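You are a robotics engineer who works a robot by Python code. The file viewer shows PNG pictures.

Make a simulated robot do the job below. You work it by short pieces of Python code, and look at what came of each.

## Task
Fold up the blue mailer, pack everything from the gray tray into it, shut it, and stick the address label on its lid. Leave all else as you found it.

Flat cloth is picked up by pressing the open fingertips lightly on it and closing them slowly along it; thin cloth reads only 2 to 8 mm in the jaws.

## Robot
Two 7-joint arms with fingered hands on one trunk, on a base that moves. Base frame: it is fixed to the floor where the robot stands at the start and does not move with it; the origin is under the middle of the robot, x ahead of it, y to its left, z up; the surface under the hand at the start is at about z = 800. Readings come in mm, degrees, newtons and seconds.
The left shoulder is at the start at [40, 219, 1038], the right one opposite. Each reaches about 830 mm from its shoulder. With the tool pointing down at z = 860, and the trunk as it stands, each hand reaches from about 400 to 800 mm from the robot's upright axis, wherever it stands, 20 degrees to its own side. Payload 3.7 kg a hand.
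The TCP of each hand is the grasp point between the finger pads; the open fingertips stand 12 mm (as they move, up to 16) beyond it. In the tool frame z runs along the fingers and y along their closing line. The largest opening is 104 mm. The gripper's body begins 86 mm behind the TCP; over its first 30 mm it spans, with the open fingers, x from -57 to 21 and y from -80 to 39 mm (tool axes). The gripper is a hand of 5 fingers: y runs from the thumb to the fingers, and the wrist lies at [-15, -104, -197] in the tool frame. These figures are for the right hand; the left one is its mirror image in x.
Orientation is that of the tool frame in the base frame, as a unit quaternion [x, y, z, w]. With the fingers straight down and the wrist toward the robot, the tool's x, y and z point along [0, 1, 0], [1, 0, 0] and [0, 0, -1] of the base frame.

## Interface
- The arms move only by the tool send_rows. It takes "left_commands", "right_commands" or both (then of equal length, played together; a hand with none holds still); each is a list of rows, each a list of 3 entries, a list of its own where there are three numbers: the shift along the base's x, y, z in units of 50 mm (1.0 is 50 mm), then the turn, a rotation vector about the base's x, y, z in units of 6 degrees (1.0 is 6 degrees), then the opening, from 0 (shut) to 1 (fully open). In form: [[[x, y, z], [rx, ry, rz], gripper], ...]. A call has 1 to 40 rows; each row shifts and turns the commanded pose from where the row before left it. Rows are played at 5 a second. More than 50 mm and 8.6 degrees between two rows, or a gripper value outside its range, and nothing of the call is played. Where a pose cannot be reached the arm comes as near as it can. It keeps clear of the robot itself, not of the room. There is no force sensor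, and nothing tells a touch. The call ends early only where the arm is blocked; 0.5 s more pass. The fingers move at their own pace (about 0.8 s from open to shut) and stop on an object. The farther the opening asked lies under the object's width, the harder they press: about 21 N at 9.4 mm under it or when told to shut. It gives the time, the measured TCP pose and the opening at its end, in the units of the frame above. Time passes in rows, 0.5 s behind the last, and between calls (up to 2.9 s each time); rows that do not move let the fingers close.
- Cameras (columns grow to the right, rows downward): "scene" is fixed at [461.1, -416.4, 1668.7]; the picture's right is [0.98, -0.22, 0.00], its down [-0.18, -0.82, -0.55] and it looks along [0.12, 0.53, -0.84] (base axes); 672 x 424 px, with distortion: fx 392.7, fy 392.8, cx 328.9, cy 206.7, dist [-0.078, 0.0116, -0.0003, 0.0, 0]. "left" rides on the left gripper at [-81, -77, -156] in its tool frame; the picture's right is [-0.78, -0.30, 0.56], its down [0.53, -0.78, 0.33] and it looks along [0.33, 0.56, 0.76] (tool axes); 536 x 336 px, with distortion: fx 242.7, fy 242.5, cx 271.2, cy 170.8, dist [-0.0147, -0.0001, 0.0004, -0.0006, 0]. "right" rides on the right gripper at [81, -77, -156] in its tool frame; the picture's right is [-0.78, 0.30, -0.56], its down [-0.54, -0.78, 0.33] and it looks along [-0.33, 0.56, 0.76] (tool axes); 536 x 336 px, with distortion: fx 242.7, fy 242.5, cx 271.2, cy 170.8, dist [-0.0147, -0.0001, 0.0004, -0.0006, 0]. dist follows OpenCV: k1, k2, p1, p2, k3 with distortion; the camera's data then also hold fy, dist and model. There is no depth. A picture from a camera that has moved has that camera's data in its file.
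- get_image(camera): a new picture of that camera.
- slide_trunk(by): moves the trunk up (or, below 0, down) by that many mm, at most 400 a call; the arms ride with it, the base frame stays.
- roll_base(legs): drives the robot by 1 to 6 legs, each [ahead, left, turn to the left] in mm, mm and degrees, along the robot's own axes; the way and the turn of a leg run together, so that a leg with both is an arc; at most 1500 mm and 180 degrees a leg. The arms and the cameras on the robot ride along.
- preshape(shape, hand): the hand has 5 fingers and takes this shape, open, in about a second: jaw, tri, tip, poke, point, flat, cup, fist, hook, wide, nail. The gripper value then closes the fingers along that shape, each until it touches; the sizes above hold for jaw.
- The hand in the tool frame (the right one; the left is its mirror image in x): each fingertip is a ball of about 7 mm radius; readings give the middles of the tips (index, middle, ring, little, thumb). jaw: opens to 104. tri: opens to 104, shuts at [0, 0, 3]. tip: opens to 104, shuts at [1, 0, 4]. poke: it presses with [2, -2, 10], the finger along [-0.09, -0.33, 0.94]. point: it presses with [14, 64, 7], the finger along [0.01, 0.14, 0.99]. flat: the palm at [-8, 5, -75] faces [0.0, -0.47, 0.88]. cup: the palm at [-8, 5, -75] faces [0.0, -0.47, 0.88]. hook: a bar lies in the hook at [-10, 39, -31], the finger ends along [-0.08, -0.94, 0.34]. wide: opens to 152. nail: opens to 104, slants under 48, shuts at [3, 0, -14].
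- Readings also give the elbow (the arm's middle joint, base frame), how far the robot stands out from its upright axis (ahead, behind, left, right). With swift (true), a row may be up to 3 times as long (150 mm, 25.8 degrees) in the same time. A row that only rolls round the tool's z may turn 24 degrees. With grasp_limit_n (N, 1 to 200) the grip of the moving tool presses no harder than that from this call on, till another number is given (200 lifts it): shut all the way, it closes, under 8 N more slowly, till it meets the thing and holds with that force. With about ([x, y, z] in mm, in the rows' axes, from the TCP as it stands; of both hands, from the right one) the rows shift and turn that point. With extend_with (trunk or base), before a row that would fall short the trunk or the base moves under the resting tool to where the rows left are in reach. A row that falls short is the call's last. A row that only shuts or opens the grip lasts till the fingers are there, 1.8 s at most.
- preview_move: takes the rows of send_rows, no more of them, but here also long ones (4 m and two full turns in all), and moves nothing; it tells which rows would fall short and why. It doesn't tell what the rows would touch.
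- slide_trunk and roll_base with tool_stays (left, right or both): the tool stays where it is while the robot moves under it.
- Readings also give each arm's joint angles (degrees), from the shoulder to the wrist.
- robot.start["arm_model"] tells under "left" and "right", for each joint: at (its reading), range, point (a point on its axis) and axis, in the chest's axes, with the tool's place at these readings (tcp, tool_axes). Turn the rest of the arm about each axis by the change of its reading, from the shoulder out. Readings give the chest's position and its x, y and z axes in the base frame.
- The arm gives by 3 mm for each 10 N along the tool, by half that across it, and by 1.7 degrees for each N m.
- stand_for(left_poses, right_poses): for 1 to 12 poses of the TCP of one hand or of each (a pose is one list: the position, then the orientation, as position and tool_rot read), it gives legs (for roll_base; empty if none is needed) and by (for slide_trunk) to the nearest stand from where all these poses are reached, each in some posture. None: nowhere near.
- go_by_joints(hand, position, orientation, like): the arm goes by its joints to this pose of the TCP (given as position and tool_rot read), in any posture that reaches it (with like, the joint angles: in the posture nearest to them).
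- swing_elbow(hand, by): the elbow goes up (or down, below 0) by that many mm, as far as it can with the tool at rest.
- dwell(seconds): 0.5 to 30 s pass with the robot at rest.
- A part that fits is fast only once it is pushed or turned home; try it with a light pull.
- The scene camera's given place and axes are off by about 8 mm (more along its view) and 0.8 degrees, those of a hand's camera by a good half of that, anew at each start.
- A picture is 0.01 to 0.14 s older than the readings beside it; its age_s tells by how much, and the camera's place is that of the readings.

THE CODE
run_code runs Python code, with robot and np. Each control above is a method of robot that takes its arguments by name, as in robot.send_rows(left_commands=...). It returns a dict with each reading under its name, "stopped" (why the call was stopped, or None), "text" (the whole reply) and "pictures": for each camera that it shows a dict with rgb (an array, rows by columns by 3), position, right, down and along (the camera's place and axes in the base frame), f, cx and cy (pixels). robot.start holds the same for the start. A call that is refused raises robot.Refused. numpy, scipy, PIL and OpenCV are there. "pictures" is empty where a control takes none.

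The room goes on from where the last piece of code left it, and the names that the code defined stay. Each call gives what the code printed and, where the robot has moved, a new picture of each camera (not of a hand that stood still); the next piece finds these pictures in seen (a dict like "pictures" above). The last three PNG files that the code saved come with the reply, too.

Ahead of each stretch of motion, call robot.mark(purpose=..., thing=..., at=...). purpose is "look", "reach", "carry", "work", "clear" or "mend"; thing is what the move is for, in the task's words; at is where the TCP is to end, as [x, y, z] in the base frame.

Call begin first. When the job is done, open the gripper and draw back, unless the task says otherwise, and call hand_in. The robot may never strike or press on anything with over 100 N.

Request:
begin()

```text
The code runs in /workdir/runs/start0.
time_s: 0.0
left_position: [409.8, 296.4, 1073.5]
left_tool_rot: [0.707, 0.707, 0.0, 0.001]
left_gripper_width: 103.7
left_shape: jaw
left_fingertips: [[-6.0, 58.3, 3.4], [11.2, 59.2, 4.0], [28.3, 60.4, 0.3], [43.2, 56.4, -18.4], [-0.3, -58.8, 2.3]]
left_joint angles: [93.2, 60.4, -41.9, 114.2, 81.9, -112.4, 45.4]
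left_elbow: [207.5, 489.5, 1063.1]
right_position: [472.7, -91.4, 1065.6]
right_tool_rot: [0.707, 0.707, 0.0, 0.0]
right_gripper_width: 103.6
right_shape: jaw
right_fingertips: [[5.7, 57.0, 2.4], [-11.0, 58.8, 3.3], [-28.0, 58.3, -0.2], [-43.0, 56.9, -18.5], [-0.2, -59.6, 1.7]]
right_joint angles: [121.6, 32.7, -86.0, 102.7, -94.2, 92.0, -110.3]
right_elbow: [276.1, -372.3, 1183.5]
trunk travel left (down, up): [-275.0, 196.0]
robot x, y, heading: [2.7, 1.4, 0.1]
stands out: [548.0, 409.0, 567.0, 436.0]
chest position: [0.7, -0.1, 1037.4]
chest axes: [[1.0, 0.0, -0.0013], [0.0, 1.0, -0.0009], [0.0013, 0.0009, 1.0]]
at 0 s; pictures: scene, right, left
```

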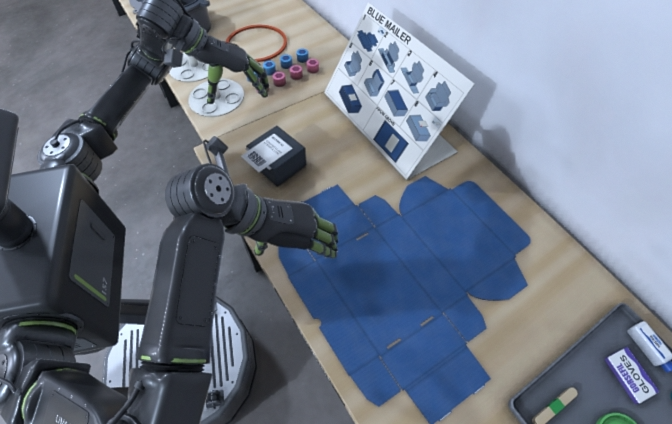

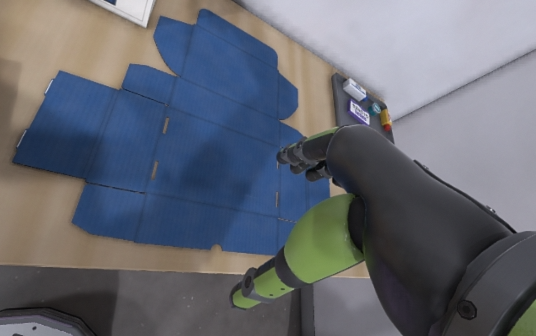

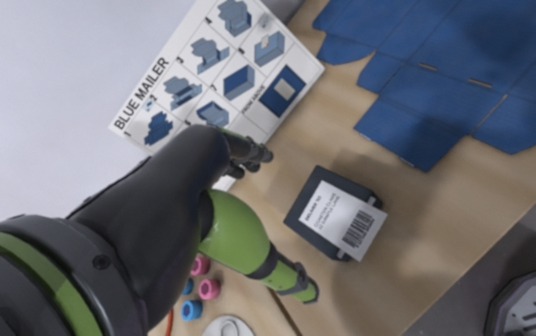

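```python
import numpy as np, cv2
from PIL import Image
print(robot.start.keys())
for k,v in robot.start['pictures'].items():
    print(k,{a:(b if a!='rgb' else b.shape) for a,b in v.items()})
print(robot.start['arm_model'])
print(robot.start['text'])
P=robot.start['pictures']
def up(img,box,s,name):
    x0,y0,x1,y1=box
    im=Image.fromarray(img[y0:y1,x0:x1]).resize((int((x1-x0)*s),int((y1-y0)*s)),Image.LANCZOS); im.save(name)
up(P['scene']['rgb'],(310,0,490,190),6,'a.png')
up(P['left']['rgb'],(100,0,340,180),5,'b.png')
up(P['scene']['rgb'],(250,150,672,424),3,'c.png')
```

```text
dict_keys(['stopped', 'text', 'time_s', 'left_position', 'left_tool_rot', 'left_gripper_width', 'left_shape', 'left_fingertips', 'left_joint angles', 'left_elbow', 'right_position', 'right_tool_rot', 'right_gripper_width', 'right_shape', 'right_fingertips', 'right_joint angles', 'right_elbow', 'trunk travel left (down, up)', 'robot x, y, heading', 'stands out', 'chest position', 'chest axes', 'pictures', 'arm_model'])
scene {'position': array([ 461.1, -416.4, 1668.7]), 'right': array([ 0.9755, -0.2202,  0.    ]), 'down': array([-0.1843, -0.8166, -0.5469]), 'along': array([ 0.1204,  0.5335, -0.8372]), 'f': 392.7, 'cx': 328.9, 'cy': 206.7, 'fy': 392.8, 'dist': array([-0.078 ,  0.0116, -0.0003,  0.    ,  0.    ]), 'model': 'radial', 'age_s': 0.09, 'rgb': (424, 672, 3)}
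right {'position': array([ 394.5,  -10.2, 1221.7]), 'right': array([ 0.2973, -0.7756,  0.5569]), 'down': array([-0.7774, -0.5353, -0.3304]), 'along': array([ 0.5543, -0.3346, -0.7621]), 'f': 242.7, 'cx': 271.2, 'cy': 170.8, 'fy': 242.5, 'dist': array([-0.0147, -0.0001,  0.0004, -0.0006,  0.    ]), 'model': 'radial', 'age_s': 0.095, 'rgb': (336, 536, 3)}
left {'position': array([ 335.6,  213.7, 1228.8]), 'right': array([-0.2943, -0.7779, -0.5553]), 'down': array([-0.7782,  0.5323, -0.3334]), 'along': array([ 0.5549,  0.334 , -0.762 ]), 'f': 242.7, 'cx': 271.2, 'cy': 170.8, 'fy': 242.5, 'dist': array([-0.0147, -0.0001,  0.0004, -0.0006,  0.    ]), 'model': 'radial', 'age_s': 0.094, 'rgb': (336, 536, 3)}
{'left': {'at': [93.17, 60.37, -41.93, 114.21, 81.87, -112.39, 45.41], 'range': [[-66.0, 170.0], [-23.0, 147.0], [-147.0, 147.0], [2.0, 144.0], [-164.0, 164.0], [-115.0, 115.0], [-172.0, 172.0]], 'point': [[38.7, 149.7, 0.8], [38.7, 218.2, 0.8], [85.6, 300.9, 3.6], [206.0, 487.3, 25.5], [246.4, 438.7, 97.5], [303.7, 307.7, 236.0], [336.9, 307.7, 192.1]], 'axis': [[0.0, -1.0, -0.0009], [-0.0567, -0.0009, 0.9984], [-0.4936, -0.8692, -0.0288], [0.6835, -0.3673, -0.6308], [-0.2881, 0.6584, -0.6954], [-0.5673, -0.7024, -0.43], [-0.6036, -0.0006, 0.7973]], 'slides': [False, False, False, False, False, False, False], 'tcp': [408.6, 292.8, 39.0], 'tool_axes': [[-0.0008, 1.0, 0.0001], [1.0, 0.0008, 0.0023], [0.0023, 0.0001, -1.0]]}, 'right': {'at': [121.61, 32.73, -86.03, 102.68, -94.23, 91.99, -110.28], 'range': [[-66.0, 170.0], [-23.0, 147.0], [-147.0, 147.0], [2.0, 144.0], [-164.0, 164.0], [-115.0, 115.0], [-172.0, 172.0]], 'point': [[38.7, -151.6, 0.5], [38.7, -220.1, 0.4], [106.8, -271.6, 42.4], [274.2, -375.0, 147.3], [313.9, -294.0, 179.7], [364.7, -107.4, 227.0], [397.9, -107.4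, 183.2]], 'axis': [[0.0, -1.0, -0.0009], [0.5252, 0.0008, -0.851], [0.7158, -0.5411, 0.4413], [-0.5558, -0.059, 0.8292], [0.2553, 0.9372, 0.2378], [-0.748, 0.3473, -0.5656], [0.6034, 0.0009, -0.7974]], 'slides': [False, False, False, False, False, False, False], 'tcp': [469.6, -92.2, 30.0], 'tool_axes': [[0.0001, 1.0, 0.0012], [1.0, -0.0001, 0.002], [0.002, 0.0012, -1.0]]}}
time_s: 0.0
left_position: [409.8, 296.4, 1073.5]
left_tool_rot: [0.707, 0.707, 0.0, 0.001]
left_gripper_width: 103.7
left_shape: jaw
left_fingertips: [[-6.0, 58.3, 3.4], [11.2, 59.2, 4.0], [28.3, 60.4, 0.3], [43.2, 56.4, -18.4], [-0.3, -58.8, 2.3]]
left_joint angles: [93.2, 60.4, -41.9, 114.2, 81.9, -112.4, 45.4]
left_elbow: [207.5, 489.5, 1063.1]
right_position: [472.7, -91.4, 1065.6]
right_tool_rot: [0.707, 0.707, 0.0, 0.0]
right_gripper_width: 103.6
right_shape: jaw
right_fingertips: [[5.7, 57.0, 2.4], [-11.0, 58.8, 3.3], [-28.0, 58.3, -0.2], [-43.0, 56.9, -18.5], [-0.2, -59.6, 1.7]]
right_joint angles: [121.6, 32.7, -86.0, 102.7, -94.2, 92.0, -110.3]
right_elbow: [276.1, -372.3, 1183.5]
trunk travel left (down, up): [-275.0, 196.0]
robot x, y, heading: [2.7, 1.4, 0.1]
stands out: [548.0, 409.0, 567.0, 436.0]
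chest position: [0.7, -0.1, 1037.4]
chest axes: [[1.0, 0.0, -0.0013], [0.0, 1.0, -0.0009], [0.0013, 0.0009, 1.0]]
at 0 s; pictures: a.png, b.png, c.png
```

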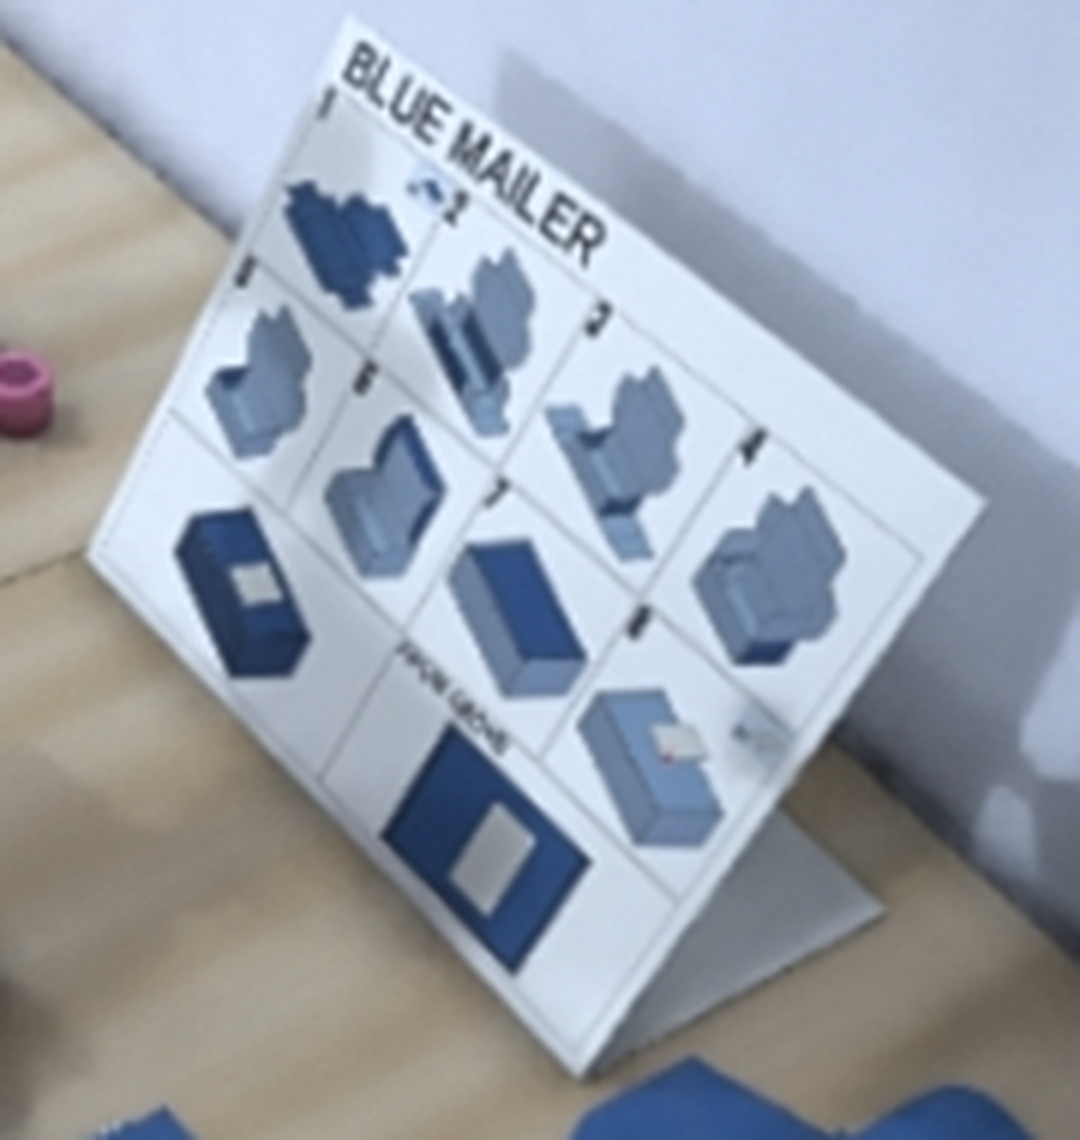

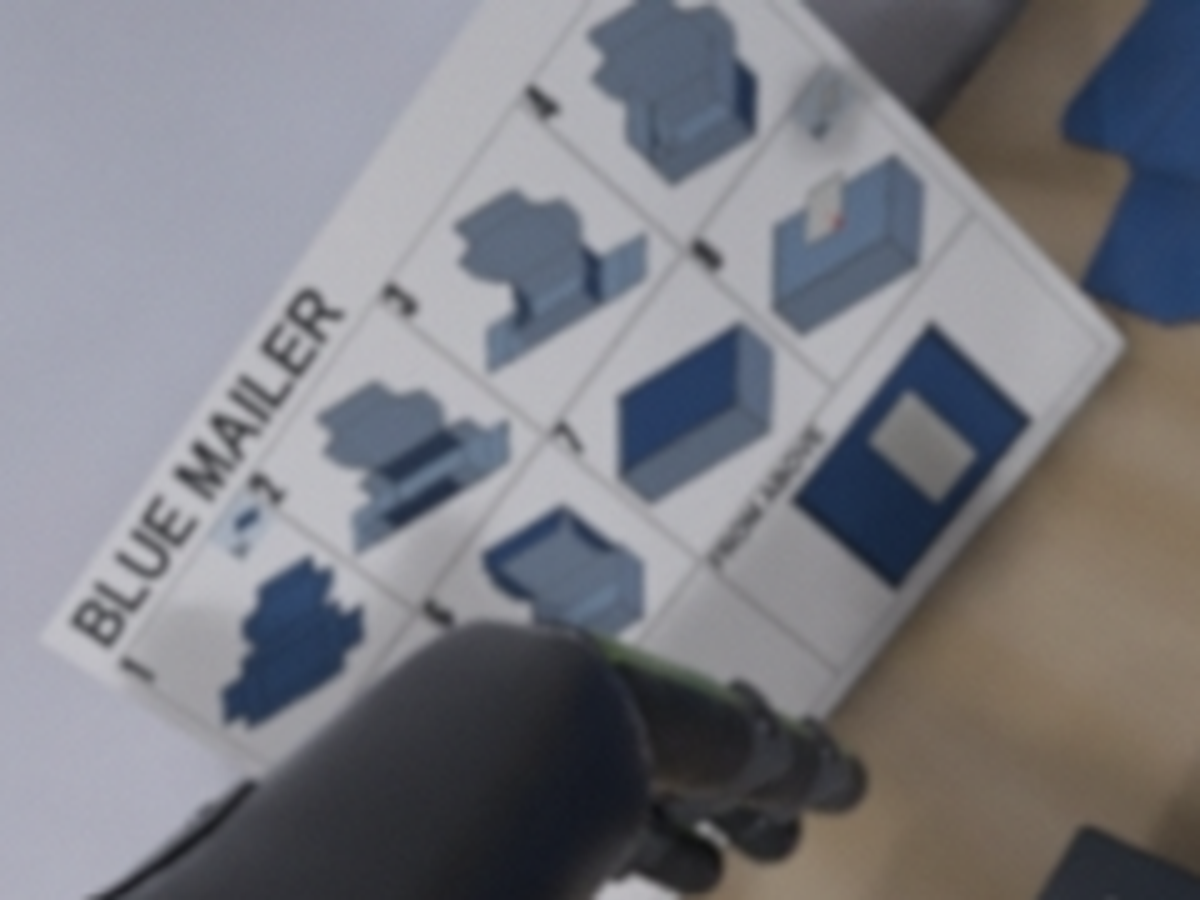

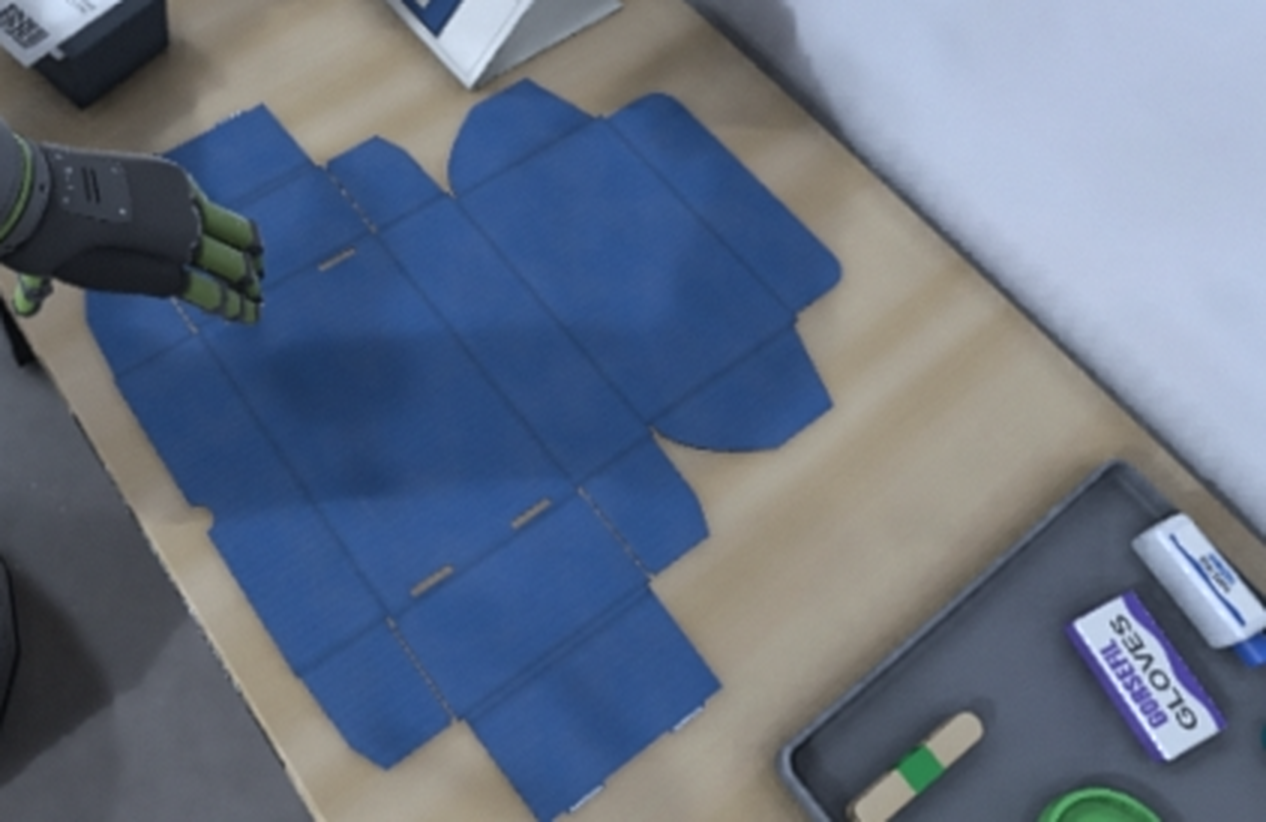

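```python
from scipy.spatial.transform import Rotation as Rot
from PIL import ImageDraw
def camK(c):
    return np.array([[c['f'],0,c['cx']],[0,c.get('fy',c['f']),c['cy']],[0,0,1.]]), np.array(c['dist'],float)
def camR(c):
    R=np.array([c['right'],c['down'],c['along']],float)
    u,s,vt=np.linalg.svd(R); return u@vt
def proj(c,X):
    X=np.asarray(X,float); sh=X.shape[:-1]
    Y=(X.reshape(-1,3)-np.array(c['position']))@camR(c).T
    K,d=camK(c)
    z=np.where(Y[:,2]>1e-3,Y[:,2],np.nan)
    x=Y[:,0]/z;y=Y[:,1]/z
    r2=x*x+y*y
    r2=np.where(r2<3.5,r2,np.nan)
    f=1+d[0]*r2+d[1]*r2**2+d[4]*r2**3
    xd=x*f+2*d[2]*x*y+d[3]*(r2+2*x*x); yd=y*f+d[2]*(r2+2*y*y)+2*d[3]*x*y
    return np.stack([K[0,0]*xd+K[0,2],K[1,1]*yd+K[1,2]],-1).reshape(sh+(2,))
def ray(c,uv):
    K,d=camK(c)
    p=cv2.undistortPointsIter(np.array([[uv]],float),K,d,None,None,(3,100,1e-9))[0,0]
    v=camR(c).T@np.array([p[0],p[1],1]); return v/np.linalg.norm(v)
def onz(c,uv,z=800):
    v=ray(c,uv); o=np.array(c['position'],float); return o+v*(z-o[2])/v[2]
def tri(obs):
    A=np.zeros((3,3));b=np.zeros(3)
    for c,uv in obs:
        v=ray(c,uv);M=np.eye(3)-np.outer(v,v);A+=M;b+=M@np.array(c['position'])
    X=np.linalg.solve(A,b)
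    return X,[np.round(proj(c,X)-uv,1) for c,uv in obs]
def top(c,xr,yr,z=800,s=1.5,name=None,grid=50,gain=1.0):
    # picture: up = +x, left = +y
    xs=xr[1]-np.arange(int((xr[1]-xr[0])*s))/s; ys=yr[1]-np.arange(int((yr[1]-yr[0])*s))/s
    X,Y=np.meshgrid(xs,ys,indexing='ij')
    uv=proj(c,np.stack([X,Y,np.full_like(X,z)],-1)); uv=np.nan_to_num(uv,nan=-10).astype(np.float32)
    im=cv2.remap(c['rgb'],uv[...,0],uv[...,1],cv2.INTER_CUBIC)
    im=np.clip(im.astype(float)*gain,0,255).astype(np.uint8)
    I=Image.fromarray(im); d=ImageDraw.Draw(I)
    if grid:
        for x in range(int(np.ceil(xr[0]/grid))*grid,int(xr[1]),grid):
            d.text((2,(xr[1]-x)*s-5),str(x),fill=(255,255,0))
            for y in range(int(np.ceil(yr[0]/grid))*grid,int(yr[1]),grid):
                u,v=(yr[1]-y)*s,(xr[1]-x)*s
                d.line([u-3,v,u+3,v],fill=(255,255,0));d.line([u,v-3,u,v+3],fill=(255,255,0))
        for y in range(int(np.ceil(yr[0]/grid))*grid,int(yr[1]),grid):
            d.text(((yr[1]-y)*s-10,2),str(y),fill=(255,255,0))
    if name: I.save(name)
    return I
top(P['scene'],(300,1100),(-750,550),s=1.1,name='a.png',gain=1.2)
top(P['right'],(300,1100),(-750,550),s=1.1,name='b.png',gain=1.4)
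top(P['left'],(300,1100),(-750,550),s=1.1,name='c.png',gain=1.4)
```

```text
at 0 s; pictures: a.png, b.png, c.png
```

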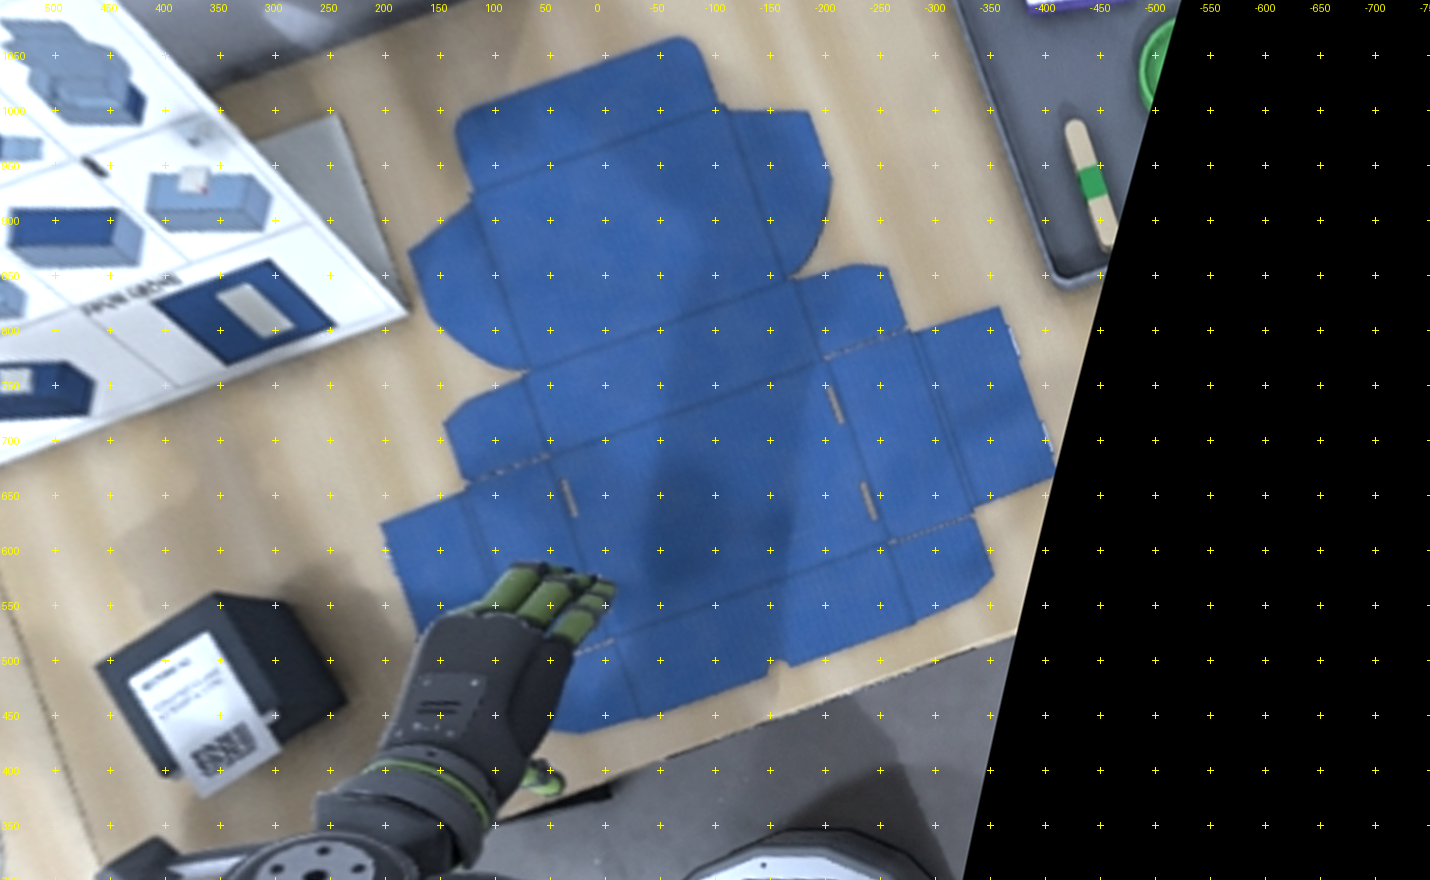

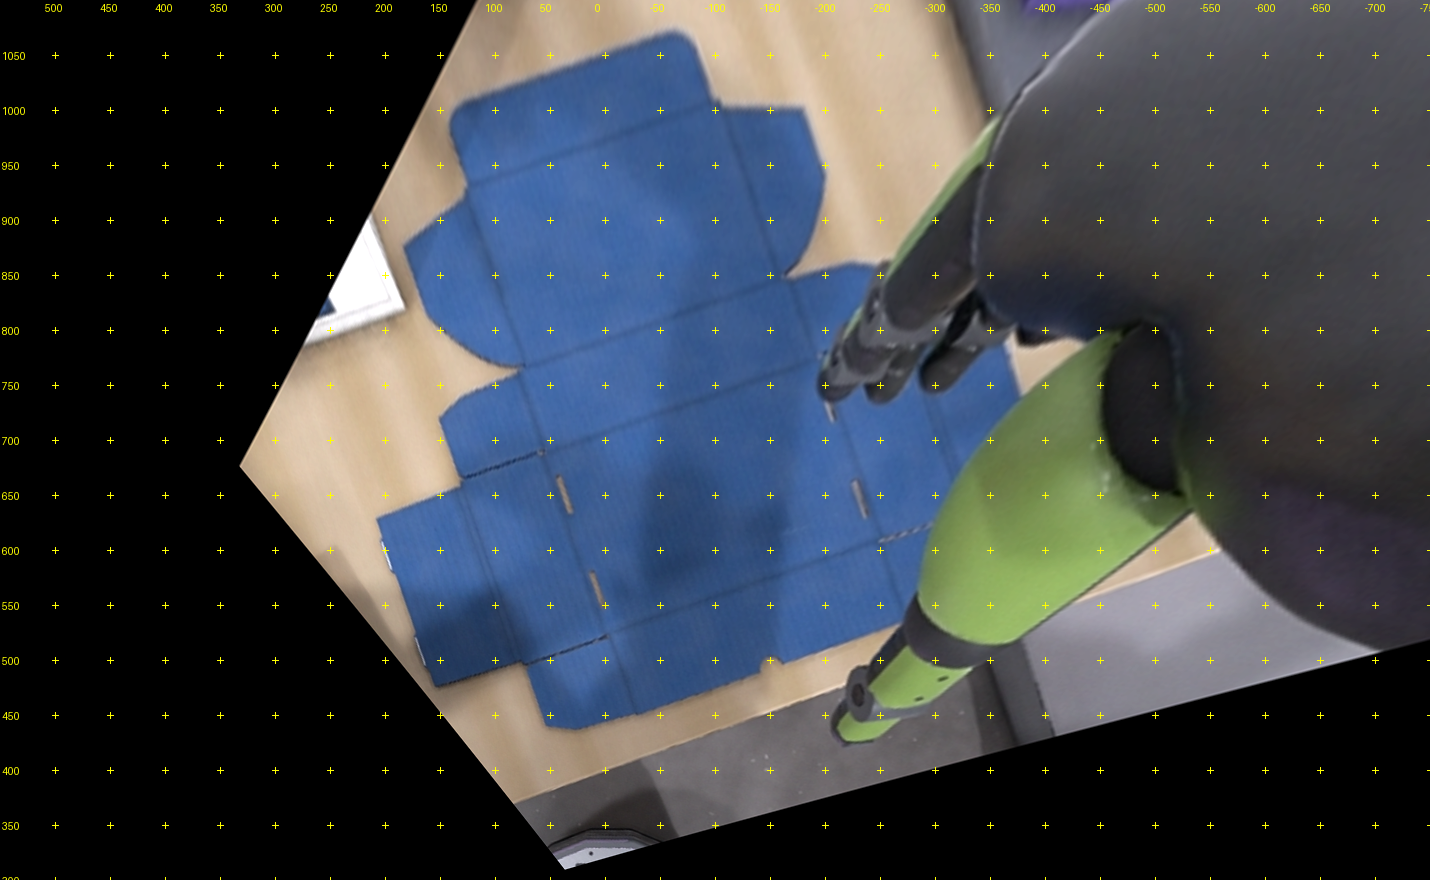

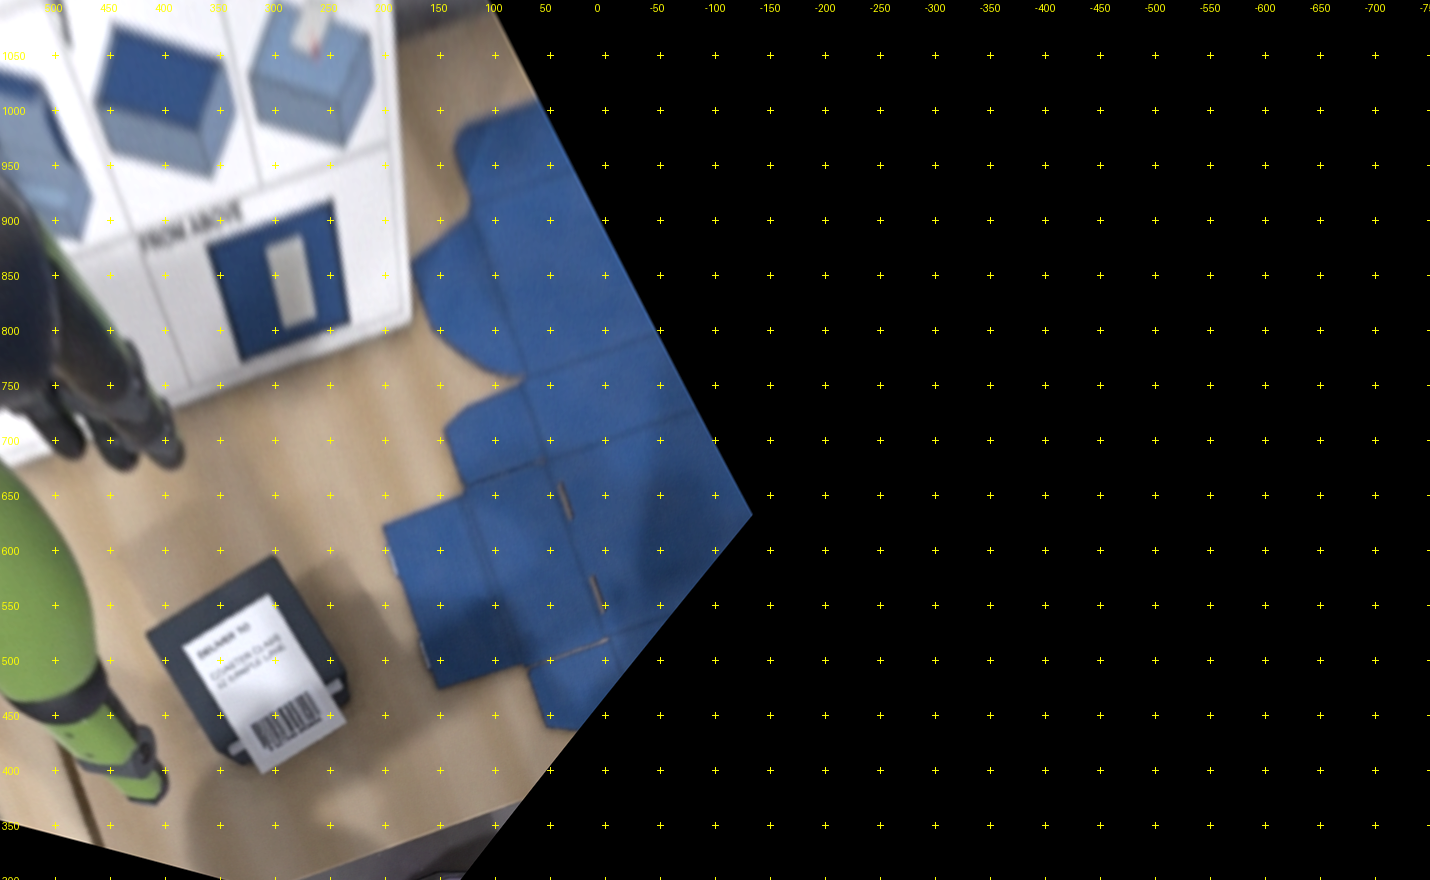

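```python
def grab(cam,n=1):
    ims=[];
    for i in range(n):
        r=robot.get_image(camera=cam); c=r['pictures'][cam]; ims.append(c['rgb'].astype(float))
    c=dict(c); c['rgb']=np.clip(np.mean(ims,0),0,255).astype(np.uint8); return c
S0=grab('scene',4);R0=grab('right',4);L0=grab('left',4)
# card rectification from scene
def rect(c,pts,w,h,name,gain=1):
    H=cv2.getPerspectiveTransform(np.float32([[0,0],[w,0],[w,h],[0,h]]),np.float32(pts))
    im=cv2.warpPerspective(c['rgb'],H,(w,h),flags=cv2.INTER_CUBIC|cv2.WARP_INVERSE_MAP)
    Image.fromarray(np.clip(im*float(gain),0,255).astype(np.uint8)).save(name)
f=lambda x,y:(310+x/6-.5,y/6-.5)
rect(S0,[f(350,15),f(987,500),f(583,1078),f(85,555)],1300,1100,'a.png')
up(R0['rgb'],(0,0,400,280),3.5,'b.png')
up(R0['rgb'],(310,50,420,160),9,'c.png')
```

```text
at 0 s; pictures: a.png, b.png, c.png
```

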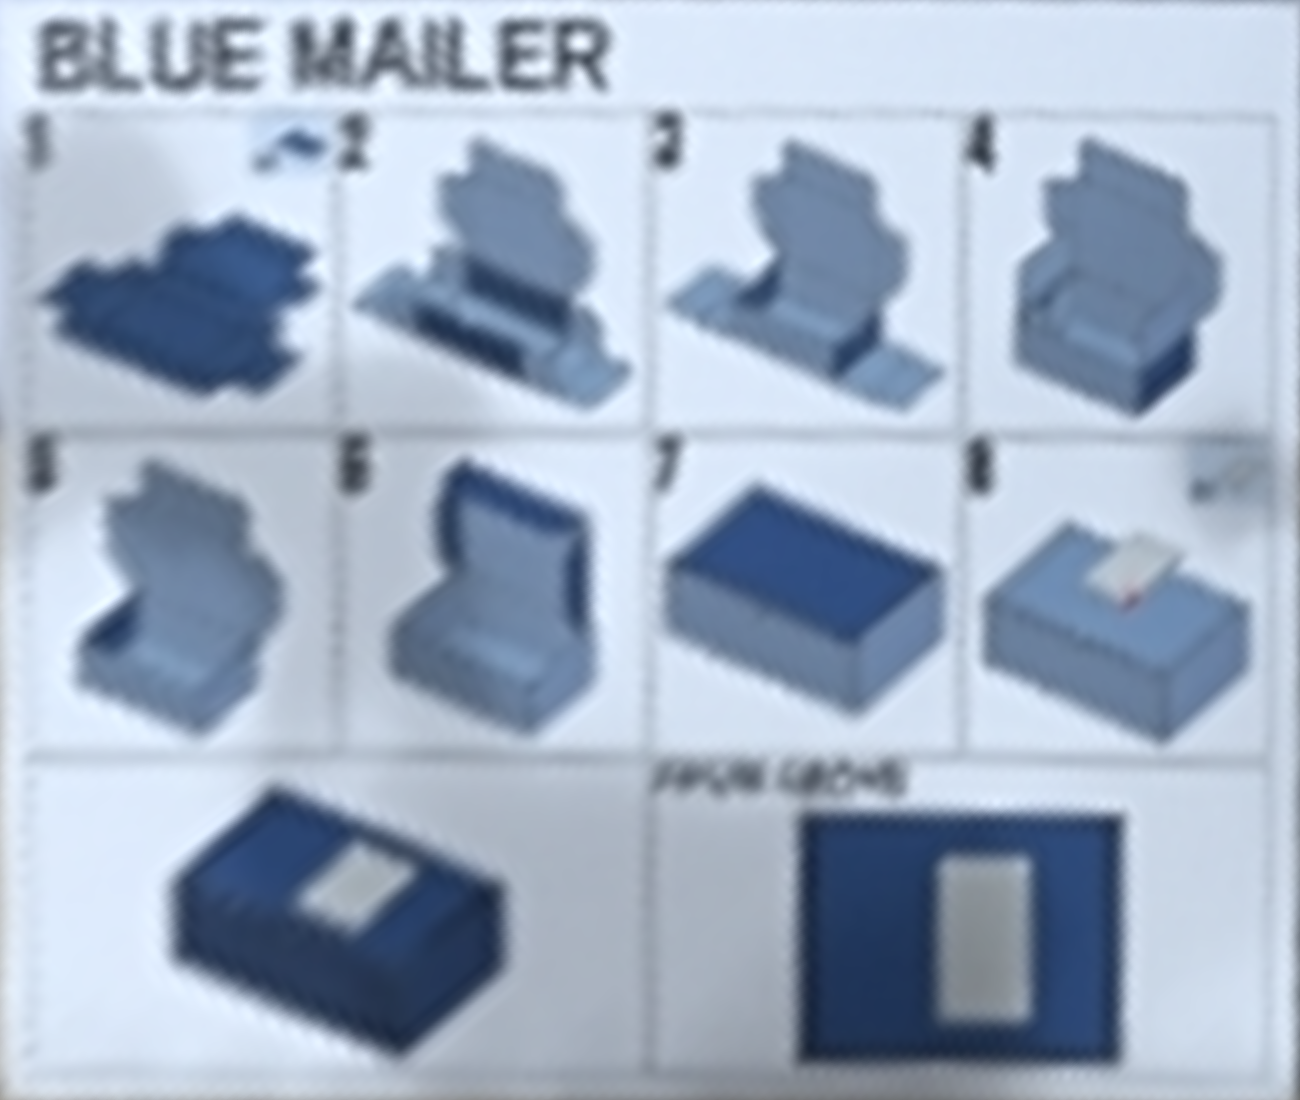

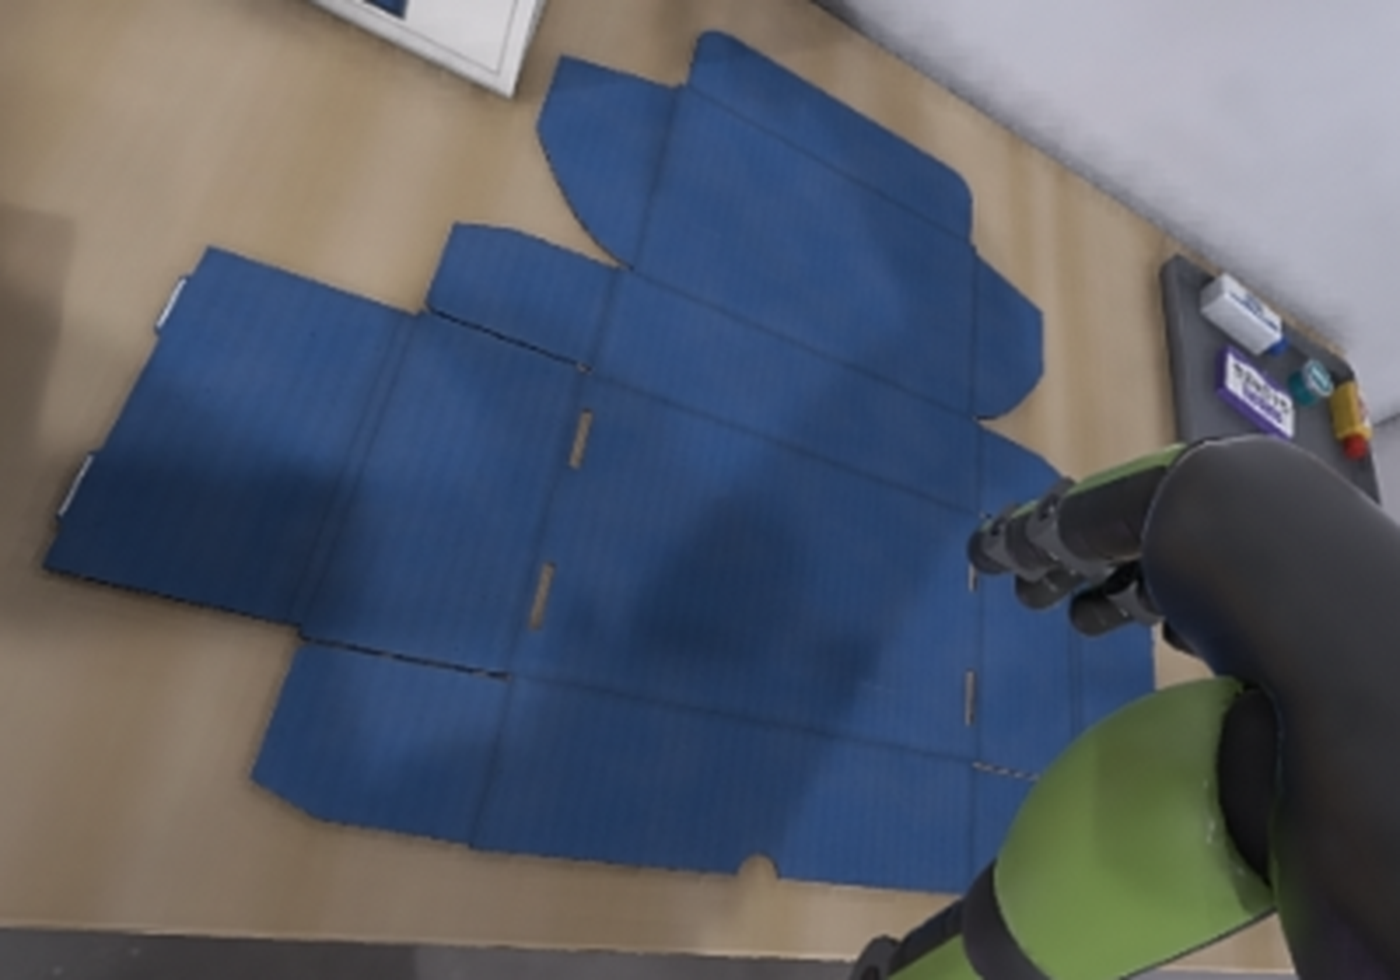

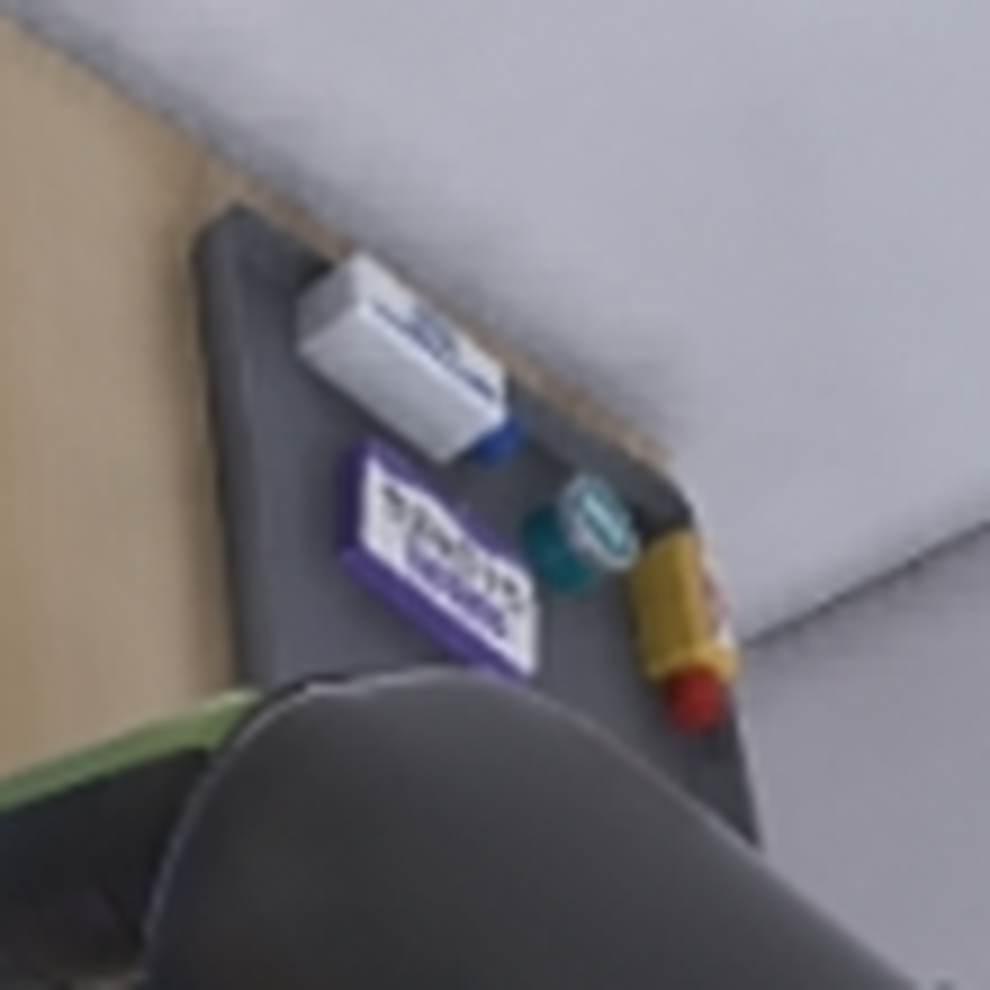

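```python
class Fr:
    def __init__(s,x,y,a): s.o=np.array([x,y,0.]); s.a=a; s.R=Rot.from_euler('z',a,degrees=True).as_matrix()
    def w(s,p): return np.asarray(p,float)@s.R.T+s.o
    def l(s,p): return (np.asarray(p,float)-s.o)@s.R
    def __repr__(s): return f'Fr({s.o[0]:.1f},{s.o[1]:.1f},{s.a:.2f})'
def topF(c,F,xr,yr,z=800,s=1.5,name=None,grid=50,gain=1.0):
    xs=xr[1]-np.arange(int((xr[1]-xr[0])*s))/s; ys=yr[1]-np.arange(int((yr[1]-yr[0])*s))/s
    X,Y=np.meshgrid(xs,ys,indexing='ij')
    uv=proj(c,F.w(np.stack([X,Y,np.full_like(X,z)],-1))); uv=np.nan_to_num(uv,nan=-10).astype(np.float32)
    im=cv2.remap(c['rgb'],uv[...,0],uv[...,1],cv2.INTER_CUBIC)
    im=np.clip(im.astype(float)*gain,0,255).astype(np.uint8)
    I=Image.fromarray(im); d=ImageDraw.Draw(I)
    if grid:
        for x in range(int(np.ceil(xr[0]/grid))*grid,int(xr[1]),grid):
            d.text((2,(xr[1]-x)*s-5),str(x),fill=(255,255,0))
            for y in range(int(np.ceil(yr[0]/grid))*grid,int(yr[1]),grid):
                u,v=(yr[1]-y)*s,(xr[1]-x)*s
                d.line([u-3,v,u+3,v],fill=(255,255,0));d.line([u,v-3,u,v+3],fill=(255,255,0))
        for y in range(int(np.ceil(yr[0]/grid))*grid,int(yr[1]),grid):
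            d.text(((yr[1]-y)*s-10,2),str(y),fill=(255,255,0))
    if name: I.save(name)
    return I
M=Fr(647,-100,19.3)
topF(S0,M,(-240,480),(-340,340),z=802,s=2,name='a.png',gain=1.4)
topF(R0,M,(-240,480),(-340,340),z=802,s=2,name='b.png',gain=1.7)
topF(L0,M,(-240,480),(-140,540),z=802,s=2,name='c.png',gain=1.7)
```

```text
at 0 s; pictures: a.png, b.png, c.png
```

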